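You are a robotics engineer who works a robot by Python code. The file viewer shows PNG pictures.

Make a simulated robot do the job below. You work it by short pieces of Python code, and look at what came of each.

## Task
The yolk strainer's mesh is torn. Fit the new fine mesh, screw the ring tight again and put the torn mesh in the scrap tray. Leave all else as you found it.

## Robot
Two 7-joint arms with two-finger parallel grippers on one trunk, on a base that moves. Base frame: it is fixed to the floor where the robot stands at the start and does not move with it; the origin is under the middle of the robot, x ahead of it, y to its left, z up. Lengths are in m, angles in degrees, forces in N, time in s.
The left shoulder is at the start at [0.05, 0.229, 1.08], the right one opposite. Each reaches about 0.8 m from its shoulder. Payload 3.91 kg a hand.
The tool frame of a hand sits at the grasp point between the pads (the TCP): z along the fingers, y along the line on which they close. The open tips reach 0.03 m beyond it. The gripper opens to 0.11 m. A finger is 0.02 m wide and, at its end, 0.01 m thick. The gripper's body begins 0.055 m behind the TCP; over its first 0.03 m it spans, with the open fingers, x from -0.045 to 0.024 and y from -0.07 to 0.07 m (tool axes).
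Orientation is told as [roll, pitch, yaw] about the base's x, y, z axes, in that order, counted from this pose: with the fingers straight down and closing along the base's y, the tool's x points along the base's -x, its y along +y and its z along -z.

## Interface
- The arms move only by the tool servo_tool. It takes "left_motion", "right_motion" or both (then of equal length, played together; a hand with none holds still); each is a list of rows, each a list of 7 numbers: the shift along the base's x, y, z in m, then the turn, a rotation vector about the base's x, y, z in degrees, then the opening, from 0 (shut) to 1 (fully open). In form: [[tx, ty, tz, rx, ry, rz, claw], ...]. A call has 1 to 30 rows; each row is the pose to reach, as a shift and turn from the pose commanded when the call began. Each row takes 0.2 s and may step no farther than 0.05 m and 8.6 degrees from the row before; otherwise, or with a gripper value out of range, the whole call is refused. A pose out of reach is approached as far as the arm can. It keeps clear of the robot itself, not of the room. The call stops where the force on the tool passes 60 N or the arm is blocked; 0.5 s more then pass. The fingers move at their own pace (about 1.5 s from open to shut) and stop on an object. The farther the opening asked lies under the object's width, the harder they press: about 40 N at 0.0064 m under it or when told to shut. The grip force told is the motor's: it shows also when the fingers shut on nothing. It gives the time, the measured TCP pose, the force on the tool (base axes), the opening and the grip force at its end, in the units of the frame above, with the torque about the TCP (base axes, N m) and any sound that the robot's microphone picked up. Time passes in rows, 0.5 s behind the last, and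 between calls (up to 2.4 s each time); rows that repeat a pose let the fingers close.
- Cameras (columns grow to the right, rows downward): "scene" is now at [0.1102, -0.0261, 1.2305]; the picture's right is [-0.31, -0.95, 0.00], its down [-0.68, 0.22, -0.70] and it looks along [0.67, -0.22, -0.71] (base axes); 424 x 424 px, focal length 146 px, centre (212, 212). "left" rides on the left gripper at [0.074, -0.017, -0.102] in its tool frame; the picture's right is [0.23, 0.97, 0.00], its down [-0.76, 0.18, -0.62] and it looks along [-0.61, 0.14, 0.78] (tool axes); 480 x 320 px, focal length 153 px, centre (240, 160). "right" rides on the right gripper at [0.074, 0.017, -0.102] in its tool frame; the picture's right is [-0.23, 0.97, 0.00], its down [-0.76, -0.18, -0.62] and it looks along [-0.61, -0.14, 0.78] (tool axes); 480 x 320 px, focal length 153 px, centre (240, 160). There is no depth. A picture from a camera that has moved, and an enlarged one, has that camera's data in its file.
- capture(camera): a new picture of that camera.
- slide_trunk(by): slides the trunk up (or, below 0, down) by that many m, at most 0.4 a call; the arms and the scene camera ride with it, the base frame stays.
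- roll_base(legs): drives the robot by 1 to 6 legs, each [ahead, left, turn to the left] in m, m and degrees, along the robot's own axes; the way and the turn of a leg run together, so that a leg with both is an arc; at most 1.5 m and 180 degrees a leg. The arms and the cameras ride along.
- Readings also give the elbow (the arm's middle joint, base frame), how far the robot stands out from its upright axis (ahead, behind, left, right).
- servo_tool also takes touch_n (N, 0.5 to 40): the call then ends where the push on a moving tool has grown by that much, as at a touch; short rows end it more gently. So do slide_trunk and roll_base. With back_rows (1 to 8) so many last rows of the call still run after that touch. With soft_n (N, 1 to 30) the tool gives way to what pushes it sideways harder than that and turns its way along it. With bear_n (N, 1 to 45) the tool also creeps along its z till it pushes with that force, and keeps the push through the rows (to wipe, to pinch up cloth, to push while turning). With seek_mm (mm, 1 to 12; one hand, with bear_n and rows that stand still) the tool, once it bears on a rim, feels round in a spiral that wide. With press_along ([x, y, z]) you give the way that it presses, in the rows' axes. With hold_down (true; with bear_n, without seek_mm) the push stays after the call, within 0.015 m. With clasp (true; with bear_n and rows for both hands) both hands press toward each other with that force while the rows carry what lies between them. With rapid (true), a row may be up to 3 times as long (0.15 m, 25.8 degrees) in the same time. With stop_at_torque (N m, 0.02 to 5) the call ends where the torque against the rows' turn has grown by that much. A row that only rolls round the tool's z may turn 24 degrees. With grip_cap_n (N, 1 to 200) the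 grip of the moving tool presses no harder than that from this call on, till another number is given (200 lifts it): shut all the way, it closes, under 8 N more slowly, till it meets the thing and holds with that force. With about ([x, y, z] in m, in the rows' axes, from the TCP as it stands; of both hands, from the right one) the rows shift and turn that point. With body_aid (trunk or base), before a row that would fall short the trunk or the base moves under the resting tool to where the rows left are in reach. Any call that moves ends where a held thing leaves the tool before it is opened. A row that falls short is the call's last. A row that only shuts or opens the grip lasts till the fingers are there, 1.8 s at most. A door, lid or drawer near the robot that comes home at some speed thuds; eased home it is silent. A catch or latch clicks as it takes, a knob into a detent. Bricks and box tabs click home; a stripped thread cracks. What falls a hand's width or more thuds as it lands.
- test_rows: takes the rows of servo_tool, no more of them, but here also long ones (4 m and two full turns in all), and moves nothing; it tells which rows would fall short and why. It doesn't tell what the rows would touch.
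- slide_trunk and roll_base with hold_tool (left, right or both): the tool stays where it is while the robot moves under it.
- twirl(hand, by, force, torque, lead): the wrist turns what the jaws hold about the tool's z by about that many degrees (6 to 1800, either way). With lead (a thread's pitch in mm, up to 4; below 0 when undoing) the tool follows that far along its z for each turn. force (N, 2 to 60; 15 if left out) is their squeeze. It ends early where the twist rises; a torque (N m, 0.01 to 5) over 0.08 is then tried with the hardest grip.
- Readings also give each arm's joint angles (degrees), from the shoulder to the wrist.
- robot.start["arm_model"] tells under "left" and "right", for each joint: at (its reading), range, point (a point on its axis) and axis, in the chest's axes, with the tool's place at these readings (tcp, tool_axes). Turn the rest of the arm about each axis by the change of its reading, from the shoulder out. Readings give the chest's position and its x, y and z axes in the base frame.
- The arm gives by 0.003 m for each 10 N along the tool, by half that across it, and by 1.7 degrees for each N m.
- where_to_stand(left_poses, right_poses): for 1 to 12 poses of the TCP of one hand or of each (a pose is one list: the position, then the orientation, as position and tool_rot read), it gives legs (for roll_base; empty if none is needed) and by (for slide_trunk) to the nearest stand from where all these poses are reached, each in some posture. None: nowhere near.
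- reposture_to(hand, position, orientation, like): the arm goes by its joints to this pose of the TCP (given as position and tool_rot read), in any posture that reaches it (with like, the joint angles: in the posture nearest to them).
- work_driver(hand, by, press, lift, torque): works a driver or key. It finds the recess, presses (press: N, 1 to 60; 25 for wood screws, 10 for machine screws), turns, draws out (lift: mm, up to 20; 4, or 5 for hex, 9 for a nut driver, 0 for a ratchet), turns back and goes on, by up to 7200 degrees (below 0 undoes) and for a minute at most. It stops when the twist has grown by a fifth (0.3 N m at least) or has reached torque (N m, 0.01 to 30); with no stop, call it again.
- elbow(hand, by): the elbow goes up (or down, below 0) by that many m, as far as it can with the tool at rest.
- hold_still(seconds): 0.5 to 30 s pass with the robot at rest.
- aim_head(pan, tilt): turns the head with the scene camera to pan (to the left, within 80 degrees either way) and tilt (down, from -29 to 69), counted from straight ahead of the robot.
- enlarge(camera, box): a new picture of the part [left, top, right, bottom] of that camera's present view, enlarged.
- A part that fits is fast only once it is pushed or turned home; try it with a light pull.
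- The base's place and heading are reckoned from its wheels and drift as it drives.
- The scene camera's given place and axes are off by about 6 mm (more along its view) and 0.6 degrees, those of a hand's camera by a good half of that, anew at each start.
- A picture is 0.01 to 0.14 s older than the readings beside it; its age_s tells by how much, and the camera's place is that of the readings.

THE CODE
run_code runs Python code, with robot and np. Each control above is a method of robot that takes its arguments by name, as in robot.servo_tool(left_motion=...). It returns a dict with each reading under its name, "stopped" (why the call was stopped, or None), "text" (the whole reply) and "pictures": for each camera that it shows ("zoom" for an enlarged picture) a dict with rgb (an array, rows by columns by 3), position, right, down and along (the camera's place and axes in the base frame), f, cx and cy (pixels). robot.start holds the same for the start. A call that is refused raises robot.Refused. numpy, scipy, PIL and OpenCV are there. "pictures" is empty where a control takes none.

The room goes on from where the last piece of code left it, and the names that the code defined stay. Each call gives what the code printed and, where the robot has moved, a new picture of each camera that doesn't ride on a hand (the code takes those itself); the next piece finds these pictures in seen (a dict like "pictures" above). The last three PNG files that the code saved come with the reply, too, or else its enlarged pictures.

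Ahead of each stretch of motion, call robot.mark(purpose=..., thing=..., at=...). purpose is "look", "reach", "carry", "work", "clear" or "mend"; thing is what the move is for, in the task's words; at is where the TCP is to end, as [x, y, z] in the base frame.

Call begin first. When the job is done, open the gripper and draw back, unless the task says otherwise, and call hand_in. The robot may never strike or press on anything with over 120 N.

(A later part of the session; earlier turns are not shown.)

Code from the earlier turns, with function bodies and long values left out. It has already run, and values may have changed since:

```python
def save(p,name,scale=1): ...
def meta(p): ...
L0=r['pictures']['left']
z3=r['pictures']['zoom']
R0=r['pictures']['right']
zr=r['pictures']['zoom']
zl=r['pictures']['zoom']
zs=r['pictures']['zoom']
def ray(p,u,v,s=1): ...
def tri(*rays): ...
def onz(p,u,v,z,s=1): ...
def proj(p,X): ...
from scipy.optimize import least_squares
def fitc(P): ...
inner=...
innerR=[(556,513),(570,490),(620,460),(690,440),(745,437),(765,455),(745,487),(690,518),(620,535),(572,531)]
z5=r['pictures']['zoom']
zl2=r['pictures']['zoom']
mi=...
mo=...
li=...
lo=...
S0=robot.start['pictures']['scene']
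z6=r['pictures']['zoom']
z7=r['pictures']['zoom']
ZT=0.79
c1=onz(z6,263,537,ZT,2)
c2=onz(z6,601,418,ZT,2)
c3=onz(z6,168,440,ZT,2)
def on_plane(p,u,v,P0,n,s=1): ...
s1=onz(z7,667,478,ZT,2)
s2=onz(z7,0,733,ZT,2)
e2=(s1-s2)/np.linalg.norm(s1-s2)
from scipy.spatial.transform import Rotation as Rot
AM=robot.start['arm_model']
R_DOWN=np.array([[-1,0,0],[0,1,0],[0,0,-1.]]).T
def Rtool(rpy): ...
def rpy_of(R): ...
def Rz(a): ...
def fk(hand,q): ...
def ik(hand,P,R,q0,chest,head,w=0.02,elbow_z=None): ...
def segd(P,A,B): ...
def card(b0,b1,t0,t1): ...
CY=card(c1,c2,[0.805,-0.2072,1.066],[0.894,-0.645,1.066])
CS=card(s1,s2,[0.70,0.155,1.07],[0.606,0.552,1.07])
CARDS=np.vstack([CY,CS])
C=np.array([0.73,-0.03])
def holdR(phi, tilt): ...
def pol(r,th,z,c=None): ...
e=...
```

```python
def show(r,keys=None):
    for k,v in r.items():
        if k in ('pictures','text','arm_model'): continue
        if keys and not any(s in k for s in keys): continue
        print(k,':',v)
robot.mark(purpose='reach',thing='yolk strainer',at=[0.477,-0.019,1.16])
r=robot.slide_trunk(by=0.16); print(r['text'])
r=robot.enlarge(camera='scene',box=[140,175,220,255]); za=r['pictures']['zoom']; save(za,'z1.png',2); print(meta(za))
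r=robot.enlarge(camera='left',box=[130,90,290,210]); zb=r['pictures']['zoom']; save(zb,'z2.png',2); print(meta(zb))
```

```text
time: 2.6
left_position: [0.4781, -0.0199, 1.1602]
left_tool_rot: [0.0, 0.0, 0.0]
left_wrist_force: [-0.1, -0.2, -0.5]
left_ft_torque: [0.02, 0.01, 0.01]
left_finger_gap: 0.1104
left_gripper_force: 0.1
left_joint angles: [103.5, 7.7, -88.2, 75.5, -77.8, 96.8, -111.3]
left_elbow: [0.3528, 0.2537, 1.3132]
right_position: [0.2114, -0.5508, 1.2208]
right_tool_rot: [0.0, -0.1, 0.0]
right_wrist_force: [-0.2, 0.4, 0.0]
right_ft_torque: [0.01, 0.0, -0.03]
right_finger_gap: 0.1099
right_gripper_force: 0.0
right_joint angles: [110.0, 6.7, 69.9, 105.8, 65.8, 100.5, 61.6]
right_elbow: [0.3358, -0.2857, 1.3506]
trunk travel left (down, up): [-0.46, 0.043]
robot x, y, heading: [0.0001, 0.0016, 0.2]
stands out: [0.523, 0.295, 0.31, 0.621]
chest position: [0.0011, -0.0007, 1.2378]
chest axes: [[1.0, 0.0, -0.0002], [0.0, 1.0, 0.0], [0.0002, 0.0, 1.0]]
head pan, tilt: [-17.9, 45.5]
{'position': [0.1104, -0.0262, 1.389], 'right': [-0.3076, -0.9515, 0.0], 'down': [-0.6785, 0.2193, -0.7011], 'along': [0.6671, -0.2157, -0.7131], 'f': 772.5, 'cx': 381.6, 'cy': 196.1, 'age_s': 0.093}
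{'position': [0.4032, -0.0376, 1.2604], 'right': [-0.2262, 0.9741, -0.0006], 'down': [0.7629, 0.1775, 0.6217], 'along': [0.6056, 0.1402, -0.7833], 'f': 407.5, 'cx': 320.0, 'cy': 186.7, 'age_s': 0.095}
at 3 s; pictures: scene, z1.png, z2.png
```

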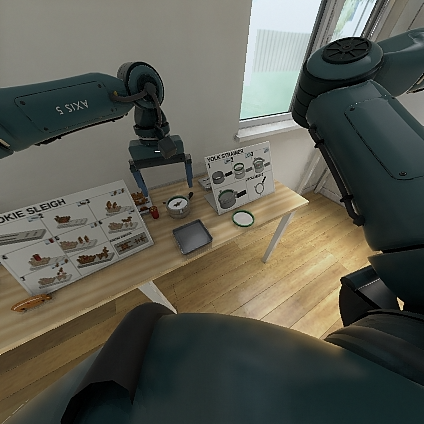

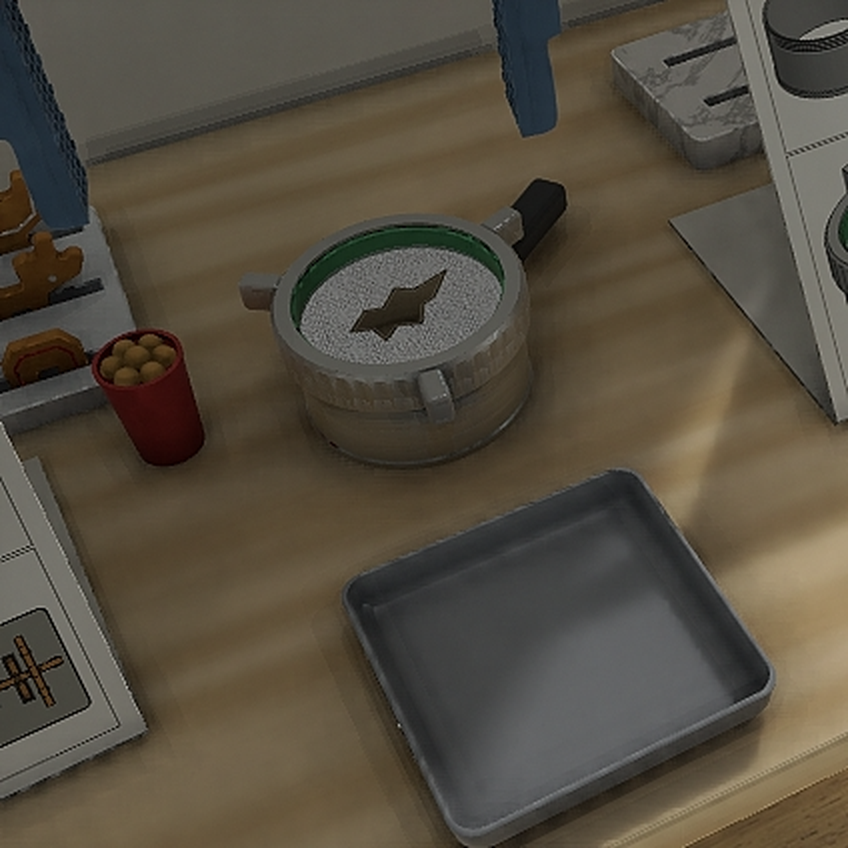

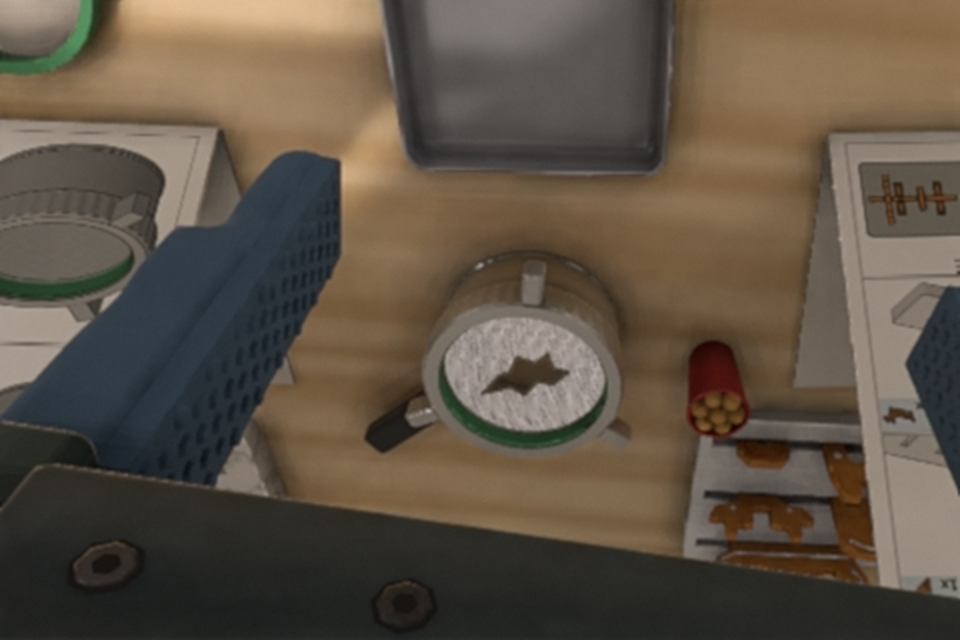

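```python
print('handle end top',tri(ray(za,552,182,2),ray(zb,375,441,2)))
print('handle end corners',tri(ray(za,538,179,2),ray(zb,384,451,2)),tri(ray(za,566,186,2),ray(zb,365,434,2)))
print('near lug',tri(ray(za,439,396,2),ray(z3,435,518,2)),tri(ray(za,439,396,2),ray(zb,534,277,2)),tri(ray(zl,470,510,2),ray(zb,534,277,2)))
print('left lug',tri(ray(za,243,278,2),ray(z3,68,340,2)),tri(ray(za,243,278,2),ray(zb,623,441,2)))
print('far lug',tri(ray(za,516,213,2),ray(z3,578,238,2)),tri(ray(za,516,213,2),ray(zb,408,421,2)))
print('tear',tri(ray(za,446,269,2),ray(z3,459,338,2)),tri(ray(za,446,269,2),ray(zb,481,394,2)))
print('tear',tri(ray(za,351,329,2),ray(z3,273,431,2)),tri(ray(za,351,329,2),ray(zb,570,373,2)))
print('card corner',tri(ray(za,837,423,2),ray(zs,725,462,2)),tri(ray(za,837,423,2),ray(zb,218,128,2)),tri(ray(zl,130,345,2),ray(zb,218,128,2)))
print('flap corner',tri(ray(za,668,221,2),ray(zs,614,353,2)),tri(ray(za,668,221,2),ray(zb,293,383,2)))
print('sl card corner',tri(ray(za,147,733,2),ray(zs,251,642,2)),tri(ray(za,147,733,2),ray(zb,830,134,2)),tri(ray(zl,791,351,2),ray(zb,830,134,2)))
print('tray FR',tri(ray(za,628,469,2),ray(zs,584,485,2)),tri(ray(za,628,469,2),ray(zb,416,167,2)))
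print('cup top',tri(ray(za,138,358,2),ray(zb,717,412,2)))
```

```text
handle end top (array([ 0.8507, -0.134 ,  0.819 ]), [0.0012, 0.0012])
handle end corners (array([ 0.8713, -0.1291,  0.8075]), [0.0017, 0.0017]) (array([ 0.8471, -0.1417,  0.8169]), [0.0014, 0.0014])
near lug (array([ 0.6322, -0.0372,  0.878 ]), [0.0001, 0.0001]) (array([ 0.67  , -0.0397,  0.841 ]), [0.0016, 0.0016]) (array([ 0.6514, -0.0404,  0.87  ]), [0.0006, 0.0006])
left lug (array([0.7457, 0.0435, 0.877 ]), [0.0013, 0.0013]) (array([0.7971, 0.0444, 0.8342]), [0.0036, 0.0036])
far lug (array([ 0.7499, -0.0958,  0.8809]), [0.0019, 0.0019]) (array([ 0.8111, -0.1073,  0.8331]), [0.0028, 0.0028])
tear (array([ 0.7378, -0.0562,  0.8633]), [0.0003, 0.0003]) (array([ 0.7796, -0.0608,  0.8285]), [0.0023, 0.0023])
tear (array([ 0.7078, -0.003 ,  0.8627]), [0.0008, 0.0008]) (array([ 0.7521, -0.0041,  0.8233]), [0.002, 0.002])
card corner (array([ 0.6118, -0.2266,  0.8189]), [0.001, 0.001]) (array([ 0.6471, -0.2431,  0.7793]), [0.0015, 0.0015]) (array([ 0.6354, -0.2323,  0.8054]), [0.0015, 0.0015])
flap corner (array([ 0.8029, -0.1901,  0.8111]), [0.0011, 0.0011]) (array([ 0.8388, -0.2022,  0.783 ]), [0.003, 0.003])
sl card corner (array([0.5278, 0.1127, 0.823 ]), [0.0005, 0.0005]) (array([0.5737, 0.1265, 0.7604]), [0.001, 0.001]) (array([0.5549, 0.1073, 0.8154]), [0.0003, 0.0003])
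tray FR (array([ 0.6039, -0.1157,  0.8302]), [0.0013, 0.0013]) (array([ 0.6422, -0.1243,  0.7867]), [0.0002, 0.0002])
cup top (array([0.7683, 0.106 , 0.8184]), [0.0025, 0.0025])
at 3 s; pictures: none, as the robot has not moved
```

```python
def corr(p,x):
    # x: 6 mount errors in camera axes (m, deg)
    A=np.array([p['right'],p['down'],p['along']],float).T
    A2=A@Rot.from_rotvec(np.radians(x[3:6])).as_matrix()
    q=dict(p); q['position']=np.array(p['position'])+A@x[:3]; q['right'],q['down'],q['along']=A2.T
    return q
V={'z3':(z3,'scene'),'zs':(zs,'scene'),'za':(za,'scene'),'z6':(z6,'scene'),'zl':(zl,'left'),'zb':(zb,'left'),'zr':(zr,'right')}
OBS={'hend':[('za',552,182),('zb',375,441)],'hend1':[('za',538,179),('zb',384,451)],'hend2':[('za',566,186),('zb',365,434)],
'lugN':[('za',439,396),('z3',435,518),('zb',534,277),('zl',470,510),('zr',715,410)],
'lugL':[('za',243,278),('z3',68,340),('zb',623,441)],
'lugF':[('za',516,213),('z3',578,238),('zb',408,421),('zr',503,527)],
'tear1':[('za',446,269),('z3',459,338),('zb',481,394),('zr',578,495)],
'tear2':[('za',351,329),('z3',273,431),('zb',570,373),('zr',690,458)],
'T_card':[('za',837,423),('zs',725,462),('zb',218,128),('zl',130,345)],
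'T_flap':[('za',668,221),('zs',614,353),('zb',293,383)],
'T_sl':[('za',147,733),('zs',251,642),('zb',830,134),('zl',791,351)],
'T_slflap':[('za',39,458),('zb',794,386),('zl',746,577),('zr',886,371)],
'Y_FR':[('za',628,469),('zs',584,485),('zb',416,167),('zl',343,388),('zr',514,335)],
'Y_FL':[('za',345,590),('zs',393,551),('zb',659,170),('zl',612,392),('zr',808,267)],
'Y_NR':[('za',773,683),('zs',682,607),('zl',268,85),('zr',554,165)],
'Y_NL':[('za',464,834),('zs',468,701),('zl',625,94),('zr',920,66)],
'cup':[('za',138,358),('zb',717,412),('zr',880,450)]}
names=list(OBS); cams=['scene','left','right']
def unpack(x):
    E={c:x[6*i:6*i+6] for i,c in enumerate(cams)}; P={n:x[18+3*i:21+3*i] for i,n in enumerate(names)}; return E,P
def res(x):
    E,P=unpack(x); o=[]
    VC={k:corr(p,E[c]) for k,(p,c) in V.items()}
    for n in names:
        for v,u,w in OBS[n]:
            p=VC[v]; o+=list((proj(p,P[n])-np.array([u,w])/2)/p['f']/0.0025)
    for c in cams:
        s=1 if c=='scene' else 0.55
        o+=list(E[c][:3]/(np.array([.005,.005,.008])*s))+list(E[c][3:]/(0.5*s))
    for pre in ('T_','Y_','lug'):
        zz=np.array([P[n][2] for n in names if n.startswith(pre)]); o+=list((zz-zz.mean())/0.001)
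    return np.array(o)
x0=np.r_[np.zeros(18),np.concatenate([tri(*[ray(V[v][0],u,w,2) for v,u,w in OBS[n]])[0] for n in names])]
s=least_squares(res,x0,loss='soft_l1'); E,P=unpack(s.x)
print(np.sqrt(np.mean(s.fun**2)))
for c in cams: print(c,np.round(E[c],4))
for n in names: print(n,np.round(P[n],4))
print(fitc([P['lugN'],P['lugL'],P['lugF']]))
```

```text
0.717033564444402
scene [-0.0023 -0.0023  0.0181  0.2766 -0.1901  0.714 ]
left [-0.0009 -0.0026 -0.0031 -0.2776  0.4953  0.1154]
right [ 0.0013  0.0007 -0.0007 -0.6242 -0.0312 -0.0229]
hend [ 0.8217 -0.1264  0.8475]
hend1 [ 0.8407 -0.1218  0.8373]
hend2 [ 0.8195 -0.1339  0.8445]
lugN [ 0.6492 -0.0385  0.871 ]
lugL [0.7639 0.0398 0.8703]
lugF [ 0.7756 -0.1006  0.8692]
tear1 [ 0.7517 -0.0584  0.86  ]
tear2 [ 0.7232 -0.0054  0.8585]
T_card [ 0.6332 -0.2293  0.8058]
T_flap [ 0.8184 -0.1928  0.8058]
T_sl [0.5572 0.1148 0.8057]
T_slflap [0.7406 0.1609 0.806 ]
Y_FR [ 0.6235 -0.1155  0.8212]
Y_FL [0.5937 0.0224 0.8223]
Y_NR [ 0.4838 -0.145   0.82  ]
Y_NL [ 0.454  -0.0074  0.8223]
cup [0.728  0.0931 0.8654]
(array([ 0.73  , -0.0337,  0.081 ]), array([0., 0., 0.]))
at 3 s; pictures: none, as the robot has not moved
```

```python
chest=np.array([0.001,0,1.238])
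q,e,er,pts=ik('right',[0.31,-0.2,1.02],Rtool([0,0,213]),np.array([50,40,-88,125,-125,85,50.]),chest,0)
print(np.round(q),e,er,np.round(pts[3],3))
robot.mark(purpose='reach',thing='strainer handle',at=[0.31,-0.2,1.02])
try:
    r=robot.reposture_to(hand='right',position=[0.31,-0.2,1.02],orientation=[0,0,-147],like=[float(v) for v in q]); print(r['text'])
except robot.Refused as ex: print('refused',ex)
```

```text
[ 67.  59. -72. 137. -99.  97.  43.] 1.4398612567658454e-07 2.5915012811190275e-05 [ 0.217 -0.484  1.174]
time: 8.9
left_position: [0.478, -0.019, 1.1625]
left_tool_rot: [0.0, 0.0, 0.0]
left_wrist_force: [0.2, -0.6, -0.7]
left_ft_torque: [0.01, 0.01, 0.0]
left_finger_gap: 0.1104
left_gripper_force: 0.1
left_joint angles: [103.9, 7.7, -88.7, 75.5, -77.4, 96.4, -111.4]
left_elbow: [0.3505, 0.248, 1.312]
right_position: [0.3091, -0.2005, 1.0188]
right_tool_rot: [0.0, 0.1, -147.1]
right_wrist_force: [0.0, -0.5, 0.4]
right_ft_torque: [0.02, 0.02, 0.0]
right_finger_gap: 0.1099
right_gripper_force: 0.0
right_joint angles: [68.9, 58.9, -74.1, 136.6, -99.2, 96.2, 42.8]
right_elbow: [0.2184, -0.4837, 1.1804]
trunk travel left (down, up): [-0.46, 0.043]
robot x, y, heading: [0.0001, 0.0016, 0.2]
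stands out: [0.523, 0.295, 0.309, 0.547]
chest position: [0.0009, -0.0006, 1.2383]
chest axes: [[1.0, 0.0, 0.0], [0.0, 1.0, -0.0001], [0.0, 0.0001, 1.0]]
head pan, tilt: [-17.9, 45.5]
at 9 s; pictures: scene
```

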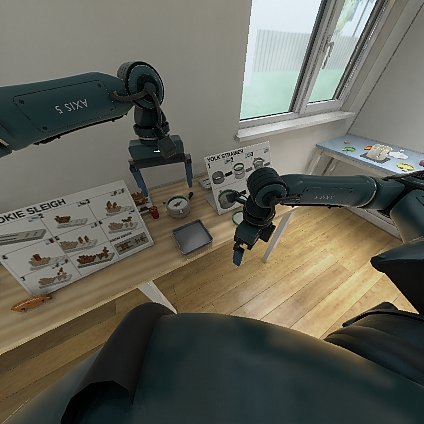

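```python
r=robot.enlarge(camera='scene',box=[314,105,424,215]); save(r['pictures']['zoom'],'z1.png',2)
r=robot.enlarge(camera='scene',box=[0,220,190,410]); zleg=r['pictures']['zoom']; save(zleg,'z2.png',2)
r=robot.capture(camera='right'); R1=r['pictures']['right']; save(R1,'z3.png',2)
```

```text
at 9 s; pictures: z1.png, z2.png, z3.png
```

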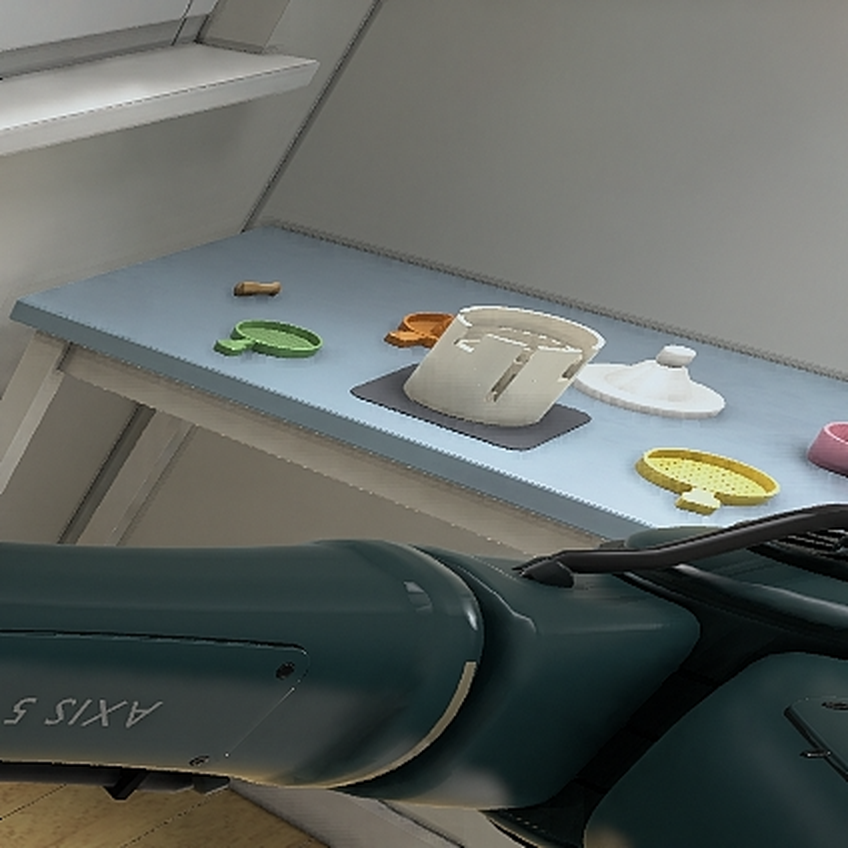

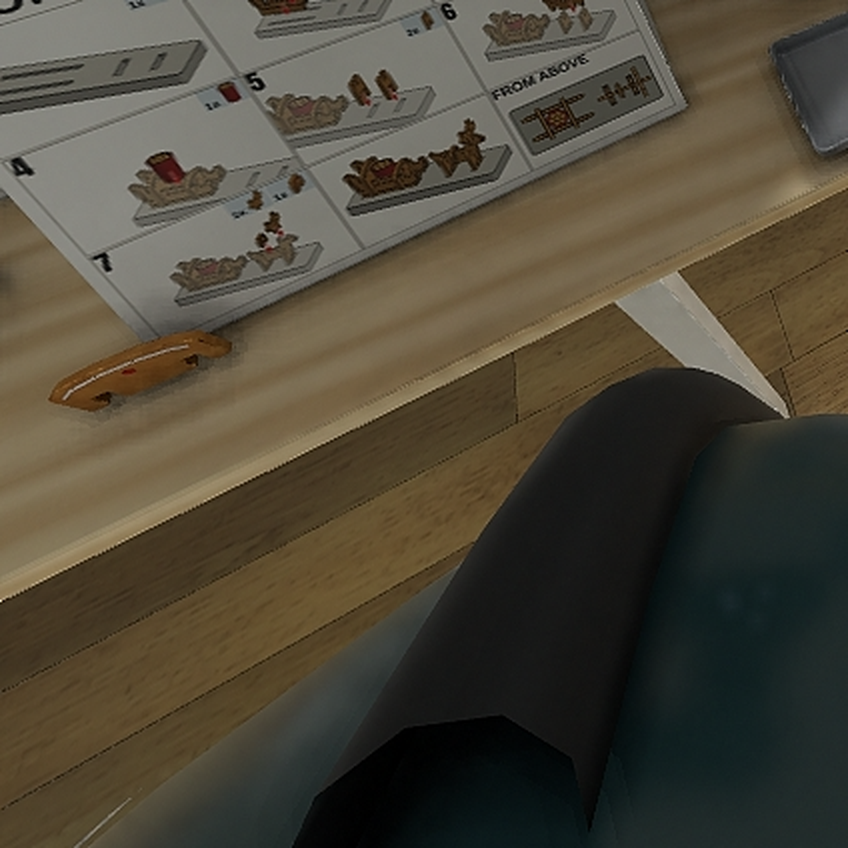

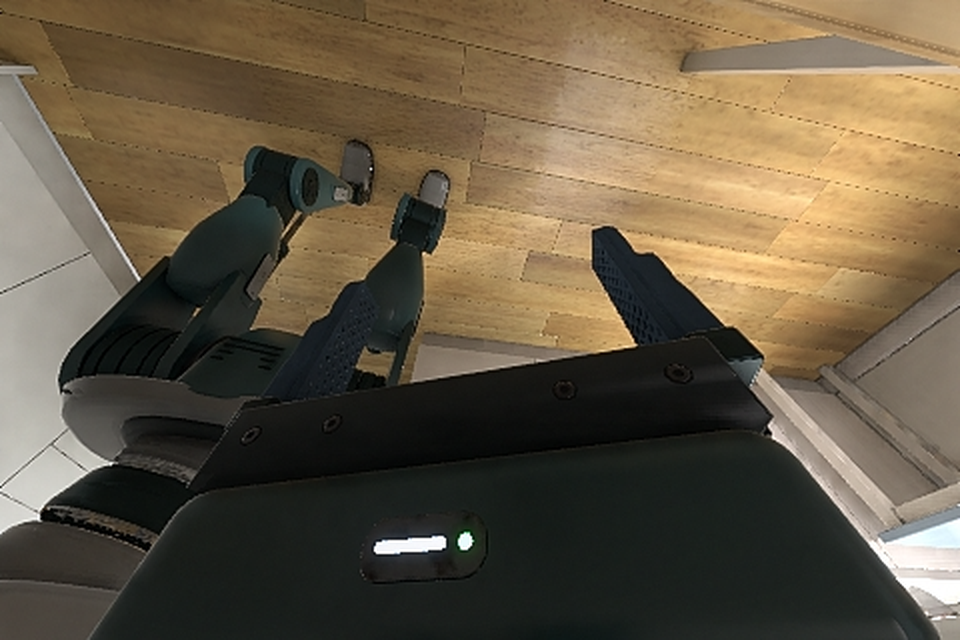

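```python
robot.mark(purpose='reach',thing='yolk strainer',at=[0.72,-0.13,1.16])
r=robot.roll_base(legs=[[0.228,-0.232,11.4]]); print(r['text'])
r=robot.aim_head(pan=4,tilt=56); print(r['head pan, tilt']); last=r
```

```text
time: 11.8
left_position: [0.7218, -0.1294, 1.1607]
left_tool_rot: [0.1, 0.0, 11.9]
left_wrist_force: [0.5, -0.1, 0.7]
left_ft_torque: [-0.04, 0.01, 0.02]
left_finger_gap: 0.1104
left_gripper_force: 0.1
left_joint angles: [103.9, 7.7, -88.8, 75.5, -77.4, 96.4, -111.4]
left_elbow: [0.5423, 0.1075, 1.3152]
right_position: [0.5954, -0.3405, 1.0199]
right_tool_rot: [0.0, 0.2, -135.1]
right_wrist_force: [0.0, 0.4, -0.7]
right_ft_torque: [-0.01, 0.06, 0.01]
right_finger_gap: 0.1099
right_gripper_force: 0.1
right_joint angles: [68.9, 58.9, -74.0, 136.6, -99.2, 96.2, 42.8]
right_elbow: [0.5626, -0.6399, 1.181]
trunk travel left (down, up): [-0.459, 0.044]
robot x, y, heading: [0.2498, -0.2078, 12.0]
stands out: [0.523, 0.295, 0.309, 0.548]
chest position: [0.2514, -0.2092, 1.2385]
chest axes: [[0.9784, 0.2066, -0.0003], [-0.2066, 0.9784, 0.0001], [0.0004, -0.0001, 1.0]]
head pan, tilt: [-17.9, 45.5]
[3.9, 55.9]
at 13 s; pictures: scene
```

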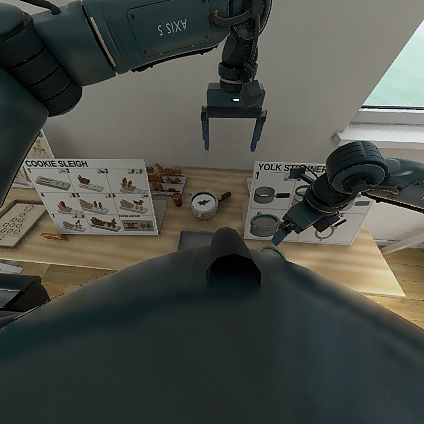

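```python
r=robot.enlarge(camera='scene',box=[175,175,240,240]); zc=r['pictures']['zoom']; save(zc,'z1.png',2); print(meta(zc))
r=robot.capture(camera='left'); L2=r['pictures']['left']; save(L2,'z2.png',2); print(meta(L2))
r=robot.capture(camera='right'); R2=r['pictures']['right']; save(R2,'z3.png',2); print(meta(R2))
```

```text
{'position': [0.3513, -0.1836, 1.3749], 'right': [0.2731, -0.962, 0.0], 'down': [-0.7969, -0.2262, -0.5601], 'along': [0.5388, 0.1529, -0.8284], 'f': 950.7, 'cx': 241.4, 'cy': 241.4, 'age_s': 0.103}
{'position': [0.6541, -0.1633, 1.2629], 'right': [-0.4236, 0.9058, -0.0003], 'down': [0.7083, 0.3314, 0.6233], 'along': [0.5647, 0.2638, -0.782], 'f': 152.8, 'cx': 240.0, 'cy': 160.0, 'age_s': 0.071}
{'position': [0.6596, -0.3025, 1.1214], 'right': [0.5272, -0.8497, 0.0007], 'down': [-0.6651, -0.4122, 0.6227], 'along': [-0.5288, -0.3288, -0.7825], 'f': 152.8, 'cx': 240.0, 'cy': 160.0, 'age_s': 0.101}
at 13 s; pictures: z1.png, z2.png, z3.png
```

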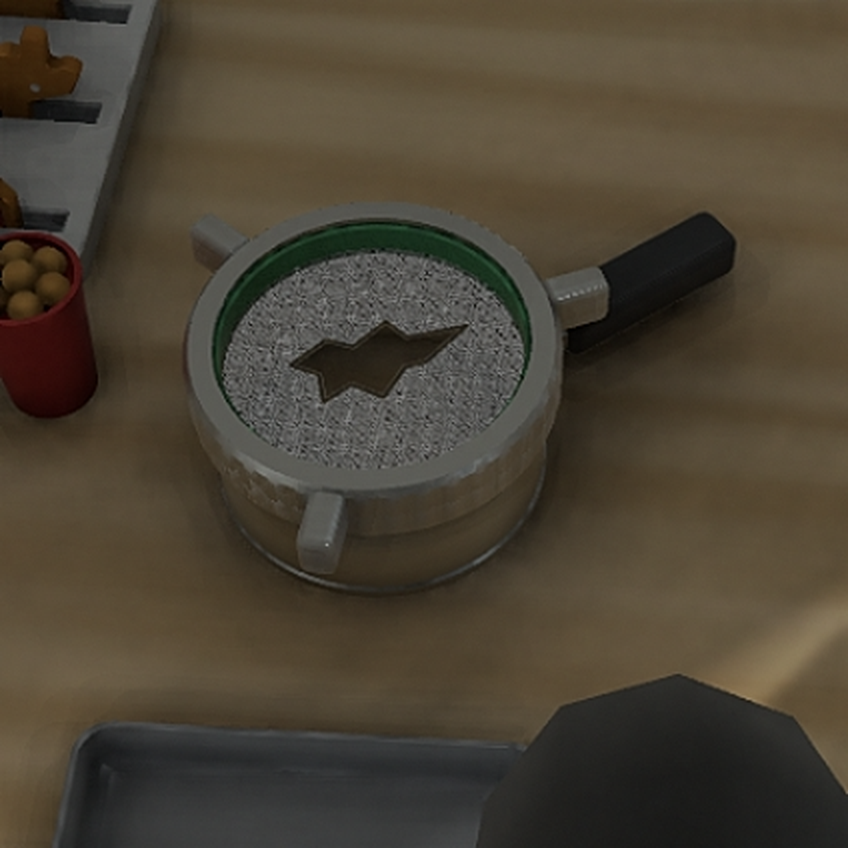

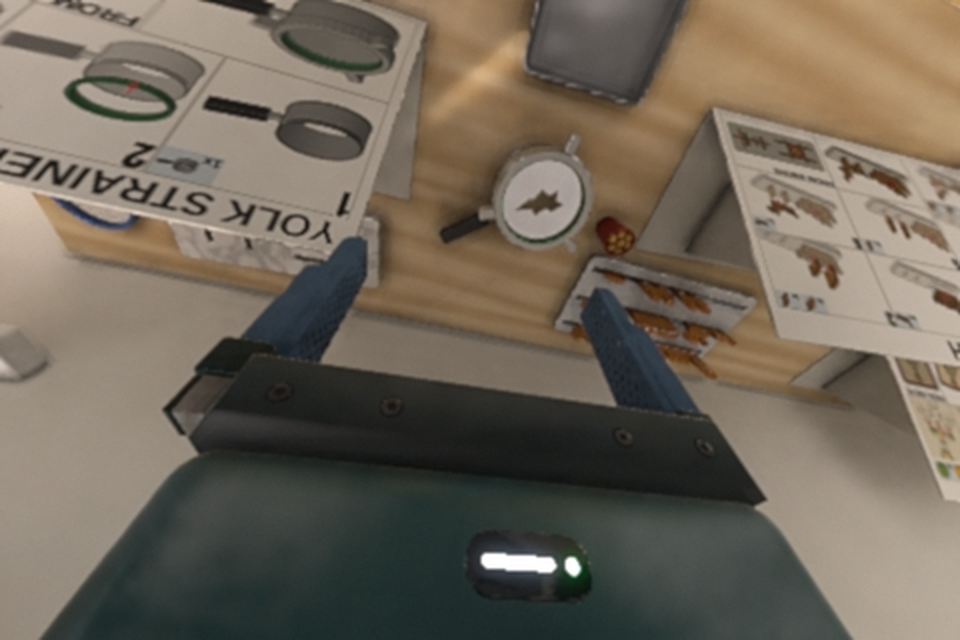

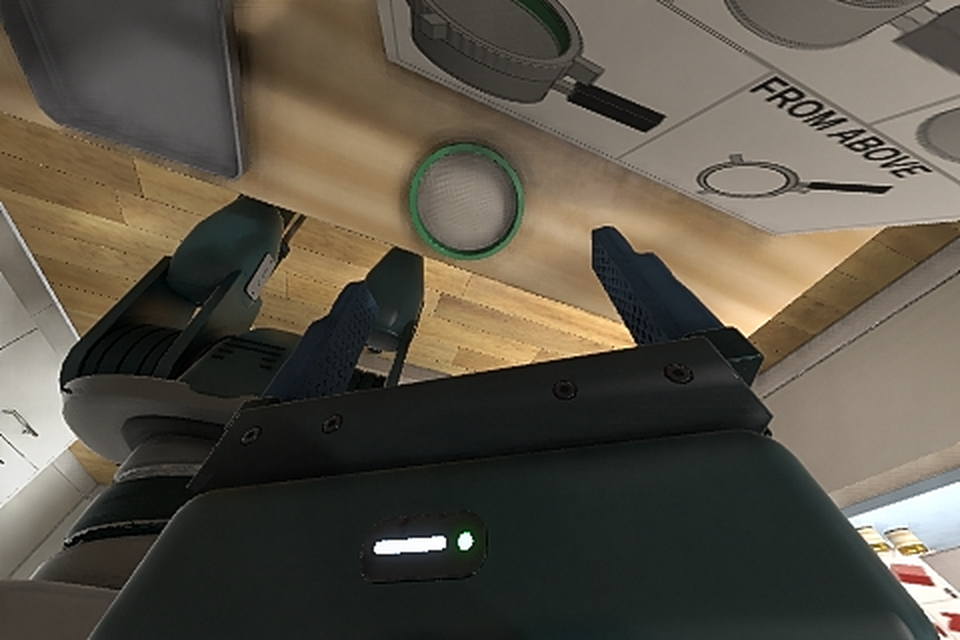

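```python
r=robot.enlarge(camera='left',box=[10,80,100,140]); save(r['pictures']['zoom'],'z1.png',2)
r=robot.enlarge(camera='left',box=[205,40,335,135]); zd=r['pictures']['zoom']; save(zd,'z2.png',2)
r=robot.enlarge(camera='right',box=[180,65,285,135]); ze=r['pictures']['zoom']; save(ze,'z3.png',2)
```

```text
at 13 s; pictures: z1.png, z2.png, z3.png
```

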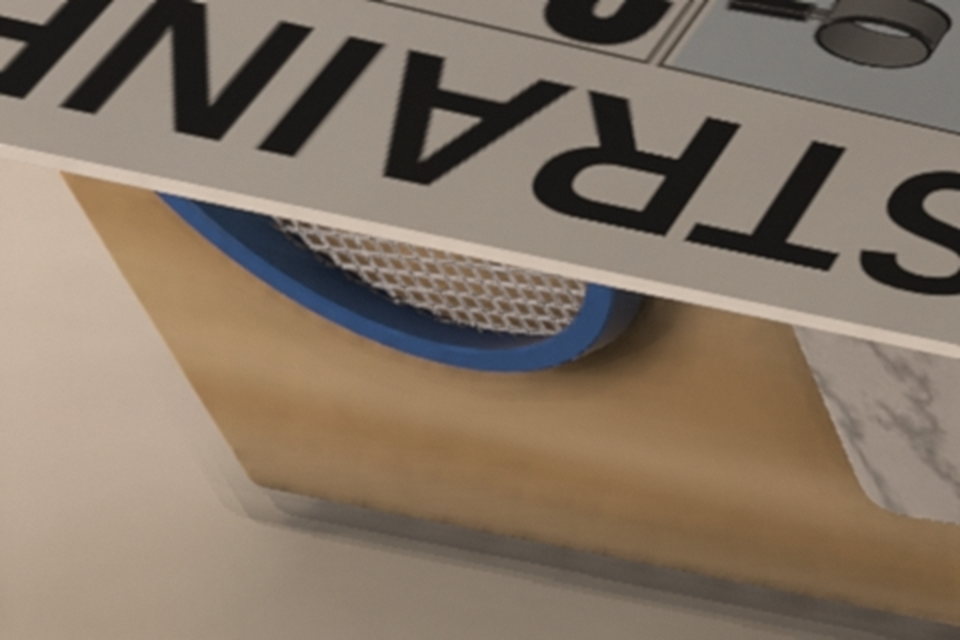

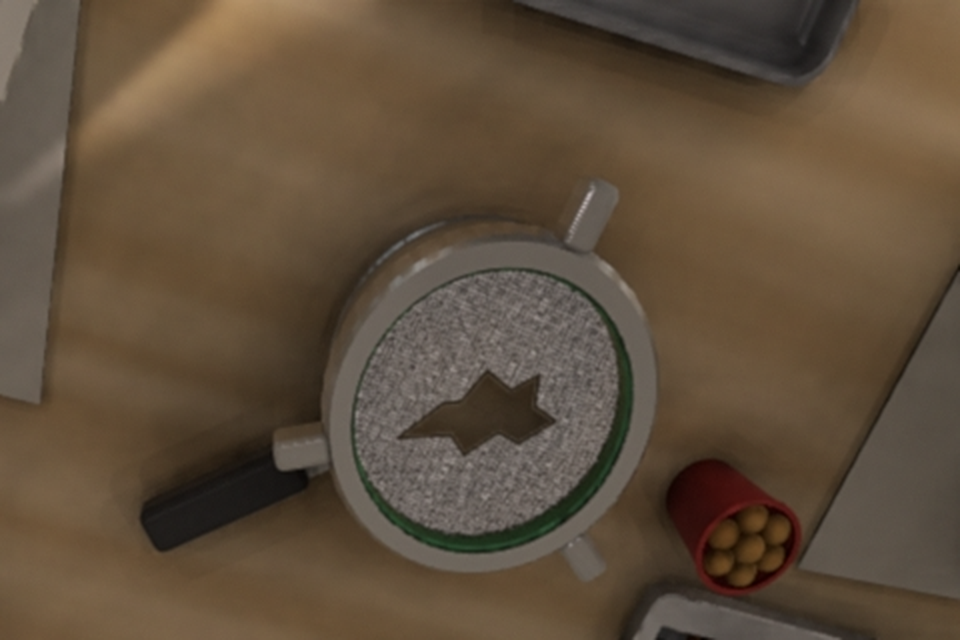

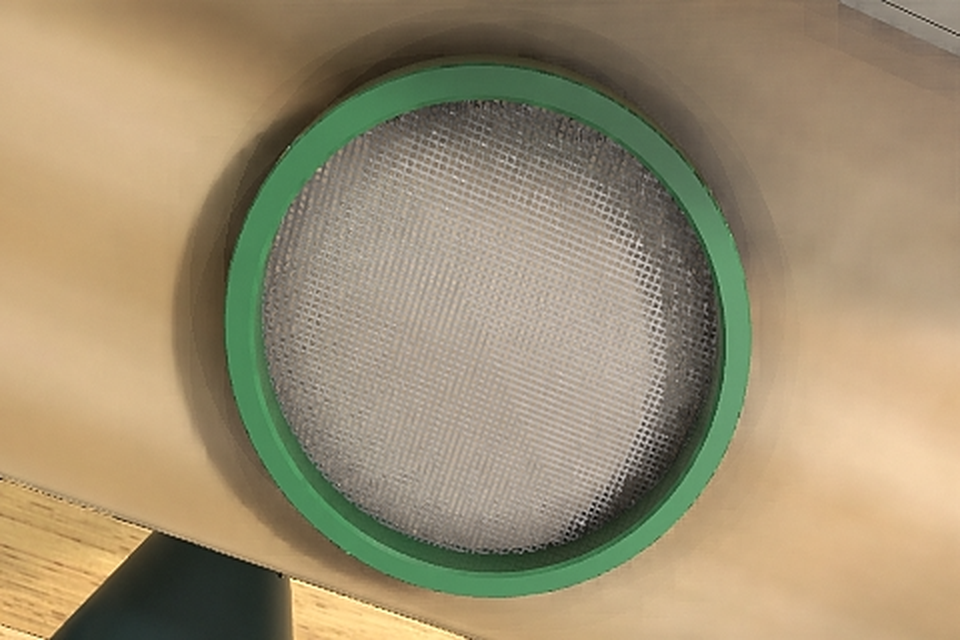

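```python
V.update({'z5':(z5,'scene'),'zl2':(zl2,'left')})
OLD=set(V)
V.update({'zc':(zc,'scene'),'zd':(zd,'left'),'L2':(L2,'left'),'R2':(R2,'right'),'ze':(ze,'right')})
def add(n,*o): OBS.setdefault(n,[]).extend(o)
for n in ('hend','hend1','hend2'): OBS.pop(n,None)
add('H_1',('zc',706,212),('zd',163,550)); add('H_2',('zc',735,236),('zd',140,520))
add('tear1',('zc',467,324),('zd',397,438)); add('tear2',('zc',289,365),('zd',557,421))
add('tear3',('zc',386,321),('zd',467,455),('za',398,288),('z3',357,366),('zb',522,394))
add('tear4',('zc',325,402),('zd',539,373),('za',388,339),('z3',339,445),('zb',547,353))
add('tear5',('zc',385,398),('zd',488,369),('za',423,320),('z3',407,419),('zb',519,354))
add('lugN',('zc',316,540),('zd',605,186)); add('lugL',('zc',200,218),('zd',596,575)); add('lugF',('zc',604,278),('zd',275,452))
add('Y_FL',('zc',85,730),('zd',805,82)); add('Y_FR',('L2',528,70)); add('Y_NR',('R2',240,174))
add('T_flap',('zd',40,403)); add('T_slflap',('zd',800,568)); add('T_card',('L2',427,22),('R2',389,60)); add('T_sl',('L2',714,108))
add('cup',('zd',751,549))
CIR={'ring_in':[('z3',inner),('zr',innerR),('zc',[(211,360),(228,295),(290,238),(375,217),(460,235),(520,295),(532,350),(510,410),(440,458),(370,469),(290,453),(230,410)]),('zd',[(352,425),(370,350),(430,290),(520,267),(590,295),(634,385),(615,470),(550,535),(470,553),(400,530),(362,480)])],
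'mesh_in':[('z5',mi),('zl2',li),('ze',[(261,310),(290,200),(380,122),(485,99),(600,128),(690,215),(727,340),(695,465),(610,548),(500,571),(385,545),(295,450)])],
'mesh_out':[('z5',mo),('zl2',lo),('ze',[(227,310),(262,185),(365,92),(485,64),(615,97),(712,195),(751,340),(718,480),(625,570),(500,597),(365,565),(265,460)])]}
names=list(OBS); cn=list(CIR)
def oldfix(p,b):
    R=Rz(b[2]); q=dict(p); q['position']=R@np.array(p['position'])+np.array([b[0],b[1],0])
    for k in ('right','down','along'): q[k]=R@np.array(p[k])
    return q
def unpack(x):
    E={c:x[6*i:6*i+6] for i,c in enumerate(cams)}; b=x[18:21]; P={n:x[21+3*i:24+3*i] for i,n in enumerate(names)}
    k=21+3*len(names); K={n:x[k+4*i:k+4*i+4] for i,n in enumerate(cn)}
    return E,b,P,K
def circ_res(p,pts,k,s=2):
    o=[]
    for u,v in pts:
        O,d=ray(p,u,v,s); t=(k[2]-O[2])/d[2]; X=O+d*t; w=X[:2]-k[:2]; n=np.linalg.norm(w)
        Y=np.array([*(k[:2]+w/n*k[3]),k[2]]); tang=np.array([-w[1],w[0],0])/n
        m=np.cross(d,tang); m/=np.linalg.norm(m)
        o.append(((Y-O)@m)/t)
    return np.array(o)
def res(x):
    E,b,P,K=unpack(x); o=[]
    VC={k:(oldfix(corr(p,E[c]),b) if k in OLD else corr(p,E[c])) for k,(p,c) in V.items()}
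    for n in names:
        for v,u,w in OBS[n]:
            p=VC[v]; o+=list((proj(p,P[n])-np.array([u,w])/2)/p['f']/(0.002 if p['f']>200 else 0.005))
    for n in cn:
        for v,pts in CIR[n]: o+=list(circ_res(VC[v],pts,K[n])/0.003)
    for c in cams:
        s=1 if c=='scene' else 0.55
        o+=list(E[c][:3]/(np.array([.005,.005,.008])*s))+list(E[c][3:]/(0.5*s))
    o+=list(b/np.array([.01,.01,.6]))
    for pre in ('T_','Y_','lug','tear','H_'):
        zz=np.array([P[n][2] for n in names if n.startswith(pre)]); o+=list((zz-zz.mean())/0.0007)
    o+=list((K['mesh_in'][:3]-K['mesh_out'][:3])/0.0005)
    return np.array(o)
def BA():
    x0=np.r_[np.zeros(21),np.concatenate([tri(*[ray(V[v][0],u,w,2) for v,u,w in OBS[n]])[0] for n in names]),np.concatenate([[0.73,-0.03,0.87,0.054] if 'ring' in n else [0.56,-0.34,0.82,0.055] for n in cn])]
    s=least_squares(res,x0,loss='soft_l1',x_scale='jac'); E,b,P,K=unpack(s.x)
    print('rms',np.sqrt(np.mean(s.fun**2)),'base',np.round(b,4))
    for c in cams: print(c,np.round(E[c],4))
    for n in names: print(n,np.round(P[n],4))
    for n in cn: print(n,np.round(K[n],4))
    return E,b,P,K
E,b,P,K=BA()
cc=K['ring_in'][:2]
for n in ('lugN','lugL','lugF','H_1','H_2','Y_FR','cup','T_card'):
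    w=P[n][:2]-cc; print(n,round(np.linalg.norm(w),4),round(np.degrees(np.arctan2(w[1],w[0])),1))
```

```text
rms 0.7797961873862215 base [ 0.0017 -0.0061  0.2615]
scene [ 1.000e-04 -8.000e-04  1.350e-02  4.417e-01 -1.180e-01  8.289e-01]
left [-0.0005 -0.0044 -0.0091 -0.4336  0.2498  0.0813]
right [-8.000e-04 -4.000e-04 -4.700e-03 -4.471e-01 -6.460e-02  2.014e-01]
lugN [ 0.6486 -0.0441  0.8736]
lugL [0.7649 0.0358 0.8732]
lugF [ 0.7754 -0.1062  0.8724]
tear1 [ 0.753  -0.0635  0.8617]
tear2 [ 0.7217 -0.0107  0.8615]
T_card [ 0.6319 -0.2353  0.8096]
T_flap [ 0.8193 -0.1981  0.8093]
T_sl [0.5544 0.109  0.8096]
T_slflap [0.7393 0.1558 0.8093]
Y_FR [ 0.6222 -0.1213  0.8243]
Y_FL [0.5922 0.0165 0.8251]
Y_NR [ 0.4825 -0.1511  0.8228]
Y_NL [ 0.452  -0.0132  0.8252]
cup [0.729  0.0898 0.8672]
H_1 [ 0.8489 -0.1278  0.8347]
H_2 [ 0.84   -0.1418  0.8347]
tear3 [ 0.7472 -0.0362  0.8615]
tear4 [ 0.7093 -0.027   0.8616]
tear5 [ 0.716  -0.0451  0.8614]
ring_in [ 0.7298 -0.0373  0.8739  0.0532]
mesh_in [ 0.5658 -0.3457  0.8173  0.0509]
mesh_out [ 0.5656 -0.3457  0.8176  0.0573]
lugN 0.0815 -175.2
lugL 0.0811 64.4
lugF 0.0826 -56.5
H_1 0.1496 -37.2
H_2 0.1518 -43.5
Y_FR 0.1365 -142.1
cup 0.1271 90.4
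T_card 0.2209 -116.3
at 13 s; pictures: none, as the robot has not moved
```

```python
def cv(p,c): return corr(p,E[c])
L2c=cv(L2,'left'); zdc=cv(zd,'left'); zcc=cv(zc,'scene')
ZT=0.805
e=np.array([0.195,-0.981,0]); 
tlY=on_plane(L2c,349,248,P['T_card'],e,2); tlS=on_plane(L2c,778,335,P['T_sl'],np.array([0.24,-0.971,0]),2)
print('card top corners',tlY,tlS)
print('rack corner',onz(zdc,650,590,0.82,2),onz(zcc,85,270,0.82,2),onz(zcc,160,0,0.82,2),'cookie',tri(ray(zcc,36,28,2),ray(L2c,640,325,2)))
CY=card(P['T_card'],P['T_card']+e*0.43,tlY,tlY+e*0.43); eS=-np.array([0.24,-0.971,0]); CS=card(P['T_sl'],P['T_sl']+eS*0.42,tlS,tlS+eS*0.42); CARDS=np.vstack([CY,CS])
def boxpts(lo,hi,n=6):
    g=[np.linspace(lo[i],hi[i],n) for i in range(3)]
    return np.array([[x,y,z] for x in g[0] for y in g[1] for z in g[2] if x in (lo[0],hi[0]) or y in (lo[1],hi[1]) or z in (lo[2],hi[2])])
def handpts(hand,Pp,R,gap=0.03):
    sy=-1 if hand=='left' else 1
    pts=[boxpts([-0.045,-0.072,-0.085],[0.024,0.072,-0.055],9),boxpts([-0.04,-0.075,-0.125],[0.04,0.075,-0.085],9),boxpts([-0.045,-0.045,-0.24],[0.045,0.045,-0.125],8),boxpts([0.055,sy*0.017-0.022,-0.14],[0.1,sy*0.017+0.022,-0.09],5)]
    for s_ in (-1,1):
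        y=sorted([s_*gap/2,s_*(gap/2+0.01)]); pts.append(boxpts([-0.01,y[0],0],[0.01,y[1],0.03],4))
        y=sorted([s_*gap/2,s_*(gap/2+0.018)]); pts.append(boxpts([-0.012,y[0],-0.055],[0.012,y[1],0],5))
    return np.vstack(pts)@R.T+Pp
from scipy.spatial import cKDTree
def dmin(A,B): return round(float(cKDTree(A).query(B)[0].min()),3)
C=np.array([0.773,-0.040]); chest=np.array(last['chest position']); HD=12.0
for phi,tilt in ((205,30),(205,40),(210,40),(210,50)):
    R=holdR(phi,tilt); tip=pol(0.112,phi,0.822); Ph=tip-R[:,2]*0.03
    H=handpts('right',Ph,R,0.045)
    q,e_,er,pts=ik('right',Ph,R,np.array([50,25,-87,110,-150,65,50.]),chest,HD)
    print(phi,tilt,np.round(Ph,3),'card',dmin(H,CARDS),np.round(q),round(e_,4),np.round(pts[3],3),round(segd(CARDS,pts[3],pts[5]),3),[ (th,dmin(H,handpts('left',pol(0.074,th,0.89),Rtool([0,0,th])))) for th in (130,140,150,160)])
for dch in ([0,0,0],[0,0,-0.04],[0.04,0.008,0],[0.04,0.008,-0.03]):
    q=np.array([80,20,-100,60,-92,73,-100.]); print(dch)
    for th in (15,25,35,50,70,100,145):
        Pp=pol(0.074,th,0.89)
        q,e_,er,pts=ik('left',Pp,Rtool([0,0,th]),q,chest+dch,HD)
        print(' L',th,np.round(q),round(e_,4),round(er,1),np.round(pts[3],3),round(segd(CARDS,pts[3],pts[5]),3),dmin(handpts('left',Pp,Rtool([0,0,th])),CARDS))
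```

```text
card top corners [ 0.7679 -0.2083  1.0739] [0.6962 0.144  1.0693]
rack corner [0.7764 0.092  0.82  ] [0.7743 0.0926 0.82  ] [0.9222 0.1184 0.82  ] cookie (array([0.7649, 0.0873, 0.9767]), [0.0233, 0.0233])
205 30 [ 0.658 -0.094  0.848] card 0.054 [  46.   14.  -84.   98. -161.   79.   71.] 0.0 [ 0.575 -0.434  1.027] 0.147 [(130, 0.009), (140, 0.004), (150, 0.002), (160, 0.001)]
205 40 [ 0.654 -0.095  0.845] card 0.052 [  64.   13. -111.  101. -164.   73.   99.] 0.0 [ 0.624 -0.416  1.097] 0.155 [(130, 0.032), (140, 0.025), (150, 0.015), (160, 0.002)]
210 40 [ 0.659 -0.106  0.845] card 0.035 [  67.   16. -114.  103. -164.   67.   97.] 0.0 [ 0.632 -0.43   1.113] 0.15 [(130, 0.036), (140, 0.029), (150, 0.02), (160, 0.008)]
210 50 [ 0.656 -0.107  0.841] card 0.032 [  89.   -8. -147.  103. -164.   66.  141.] 0.0021 [ 0.636 -0.309  1.214] 0.168 [(130, 0.062), (140, 0.055), (150, 0.043), (160, 0.029)]
[0, 0, 0]
 L 15 [  75.  -12.  -95.    8.  -90.   75. -157.] 0.0017 0.4 [0.552 0.002 1.158] 0.161 0.128
 L 25 [  75.  -14.  -95.    2.  -90.   75. -151.] 0.0007 0.2 [ 0.551 -0.007  1.158] 0.159 0.126
 L 35 [  74.  -13.  -95.    2.  -89.   76. -142.] 0.0043 1.1 [ 5.510e-01 -1.000e-03  1.157e+00] 0.151 0.127
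 L 50 [  74.  -11.  -96.    2.  -88.   78. -128.] 0.0113 3.0 [0.551 0.006 1.156] 0.14 0.114
 L 70 [  74.  -10.  -99.    2.  -85.   80. -109.] 0.0227 6.1 [0.551 0.013 1.153] 0.129 0.081
 L 100 [  73.  -10. -104.    2.  -79.   85.  -80.] 0.0419 11.4 [0.549 0.015 1.147] 0.123 0.075
 L 145 [  72.  -13. -116.    2.  -69.   90.  -31.] 0.0656 17.9 [ 0.545 -0.003  1.138] 0.149 0.072
[0, 0, -0.04]
 L 15 [  80.   -5.  -97.   24.  -89.   78. -148.] 0.0 0.0 [0.557 0.044 1.141] 0.137 0.128
 L 25 [  80.   -1.  -97.   29.  -89.   78. -136.] 0.0 0.0 [0.555 0.065 1.142] 0.121 0.126
 L 35 [  80.    3.  -97.   35.  -89.   78. -124.] 0.0 0.0 [0.552 0.087 1.144] 0.107 0.127
 L 50 [  81.    9.  -98.   44.  -90.   77. -106.] 0.0 0.0 [0.545 0.117 1.147] 0.09 0.114
 L 70 [ 81.  16. -99.  56. -91.  76. -82.] 0.0 0.0 [0.532 0.151 1.151] 0.075 0.081
 L 100 [ 82.  23. -99.  71. -93.  76. -44.] 0.0 0.0 [0.513 0.188 1.154] 0.071 0.075
 L 145 [ 81.  27. -99.  85. -97.  77.  13.] 0.0 0.0 [0.502 0.205 1.151] 0.098 0.072
[0.04, 0.008, 0]
 L 15 [  77.    5. -100.   46.  -92.   73. -135.] 0.0 0.0 [0.586 0.106 1.167] 0.108 0.128
 L 25 [  78.    8. -100.   49.  -92.   73. -125.] 0.0 0.0 [0.583 0.119 1.168] 0.1 0.126
 L 35 [  78.   11. -100.   53.  -92.   73. -114.] 0.0 0.0 [0.578 0.134 1.17 ] 0.091 0.127
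 L 50 [  78.   15. -101.   59.  -93.   72.  -97.] 0.0 0.0 [0.57  0.156 1.172] 0.081 0.114
 L 70 [  78.   21. -101.   67.  -95.   72.  -74.] 0.0 0.0 [0.557 0.183 1.175] 0.07 0.081
 L 100 [  78.   27. -101.   80.  -98.   72.  -37.] 0.0 0.0 [0.538 0.212 1.175] 0.067 0.075
 L 145 [  75.   30.  -99.   93. -104.   75.   19.] 0.0 0.0 [0.527 0.223 1.165] 0.09 0.072
[0.04, 0.008, -0.03]
 L 15 [  80.    7.  -99.   50.  -91.   76. -133.] 0.0 0.0 [0.587 0.116 1.154] 0.098 0.128
 L 25 [  81.   10.  -99.   53.  -91.   76. -123.] 0.0 0.0 [0.583 0.129 1.155] 0.09 0.126
 L 35 [  81.   12. -100.   56.  -91.   75. -112.] 0.0 0.0 [0.579 0.142 1.156] 0.082 0.127
 L 50 [  81.   17. -100.   62.  -92.   75.  -96.] 0.0 0.0 [0.57  0.163 1.158] 0.072 0.114
 L 70 [  81.   22. -100.   70.  -93.   75.  -73.] 0.0 0.0 [0.557 0.189 1.16 ] 0.063 0.081
 L 100 [  81.   28. -100.   83.  -96.   75.  -36.] 0.0 0.0 [0.538 0.218 1.162] 0.062 0.075
 L 145 [  79.   31.  -99.   95. -101.   77.   20.] 0.0 0.0 [0.528 0.228 1.153] 0.087 0.072
at 13 s; pictures: none, as the robot has not moved
```

```python
from scipy.spatial.transform import Slerp
ST={}
def upd(r):
    global last
    last=r
    for h in ('left','right'):
        ST[h]={'P':np.array(r[h+'_position'],float),'R':Rtool(r[h+'_tool_rot']),'gap':r[h+'_finger_gap']}
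    return r
CLAW={'left':1.0,'right':1.0}
def brief(r,hs=('left','right')):
    print('t',r['time'],'stopped:',r['stopped'],'chest',r['chest position'])
    for h in hs:
        print(' ',h,r[h+'_position'],r[h+'_tool_rot'],'F',r[h+'_wrist_force'],'T',r[h+'_ft_torque'],'gap',r[h+'_finger_gap'],'grip',r[h+'_gripper_force'],'q',r[h+'_joint angles'],'elb',r[h+'_elbow'])
    known=('time','left_','right_','trunk travel','robot x','stands out','chest','head pan')
    for l in r['text'].split('\n'):
        if not l.startswith(known): print('  >>',l)
def interp(P0,R0,c0,wps,dp=0.04,da=8.0):
    out=[]
    for w in wps:
        P1,R1,c1=np.array(w[0],float),w[1],w[2]
        ang=np.degrees(Rot.from_matrix(R1@R0.T).magnitude())
        n=max(1,int(np.ceil(np.linalg.norm(P1-P0)/dp)),int(np.ceil(ang/da)),w[3] if len(w)>3 else 1)
        rv=Rot.from_matrix(R1@R0.T).as_rotvec()
        for i in range(1,n+1):
            s=i/n; out.append((P0+(P1-P0)*s,Rot.from_rotvec(rv*s).as_matrix()@R0,c0+(c1-c0)*s))
        P0,R0,c0=P1,R1,c1
    return out
def rows_of(poses,P0,R0):
    return [[*map(float,p-P0),*map(float,np.degrees(Rot.from_matrix(R@R0.T).as_rotvec())),float(np.clip(c,0,1))] for p,R,c in poses]
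def path(h,wps,**k): return interp(ST[h]['P'],ST[h]['R'],CLAW[h],wps,**k)
def play(left=None,right=None,test=False,ref=None,**kw):
    n=max(len(p) for p in (left,right) if p); a={}
    for h,p in (('left',left),('right',right)):
        if p:
            p=list(p)+[p[-1]]*(n-len(p)); P0,R0=(ref[h] if ref and h in ref else (ST[h]['P'],ST[h]['R']))
            a[h+'_motion']=rows_of(p,P0,R0)
    if test: return robot.test_rows(**a)['text']
    r=upd(robot.servo_tool(**a,**kw))
    for h,p in (('left',left),('right',right)):
        if p: CLAW[h]=p[-1][2]
    return r
def clear(h,poses): return min(dmin(handpts(h,p,R,c*0.11),CARDS) for p,R,c in poses)
C0=K['ring_in'][:2].copy()
hover=pol(0.075,184.8,0.94,C0)
robot.mark(purpose='reach',thing='ring lug',at=[float(v) for v in hover])
r=upd(robot.roll_base(legs=[[0.035,0,0]])); brief(r); print(r['robot x, y, heading'])
pl=path('left',[([0.685,-0.06,1.07],Rtool([0,0,110]),0.55),(hover,Rtool([0,0,184.8]),0.33)],da=8.3)
print(len(pl),clear('left',pl),play(left=pl,test=True))
```

```text
t 14.2 stopped: None chest [0.2844, -0.2035, 1.2401]
  left [0.7571, -0.1227, 1.1605] [0.1, 0.0, 12.0] F [0.4, -0.9, -0.5] T [0.01, 0.01, 0.01] gap 0.1104 grip 0.0 q [103.9, 7.7, -88.8, 75.5, -77.4, 96.4, -111.4] elb [0.5772, 0.1157, 1.3156]
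  right [0.6306, -0.3338, 1.0188] [0.0, 0.1, -135.1] F [0.1, -0.4, 0.7] T [0.01, 0.01, 0.01] gap 0.1099 grip 0.1 q [68.9, 58.8, -74.0, 136.6, -99.2, 96.2, 42.7] elb [0.5977, -0.6344, 1.1775]
[0.2872, -0.2021, 11.8]
22 0.056 every row is in reach
at 14 s; pictures: scene
```

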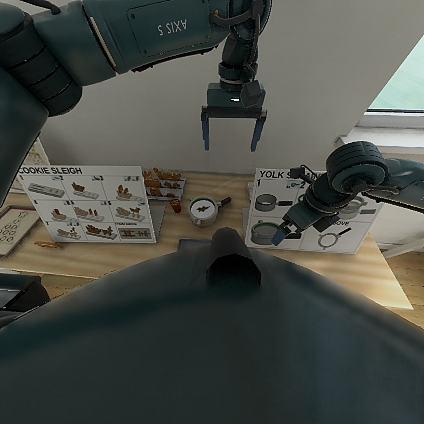

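```python
r=play(left=pl,touch_n=None) if False else play(left=pl); brief(r,['left'])
r=robot.capture(camera='left'); L3=r['pictures']['left']; save(L3,'z1.png',2); print(meta(L3))
r=robot.enlarge(camera='scene',box=[170,175,240,245]); zf=r['pictures']['zoom']; save(zf,'z2.png',2)
```

```text
t 19.1 stopped: None chest [0.2848, -0.2016, 1.2389]
  left [0.6541, -0.0434, 0.9419] [0.0, -0.1, -175.0] F [0.5, 0.0, 0.2] T [0.0, -0.03, -0.01] gap 0.0362 grip 0.1 q [90.7, 27.3, -111.0, 108.0, -95.9, 70.3, 74.6] elb [0.5421, 0.2119, 1.2356]
  >> left joints allow a turn about the tool's z of: [240.0, -100.0]
{'position': [0.7266, -0.0201, 1.0423], 'right': [0.3126, -0.9499, -0.0007], 'down': [-0.7412, -0.2444, 0.6252], 'along': [-0.594, -0.1949, -0.7805], 'f': 152.8, 'cx': 240.0, 'cy': 160.0, 'age_s': 0.101}
at 19 s; pictures: scene, z1.png, z2.png
```

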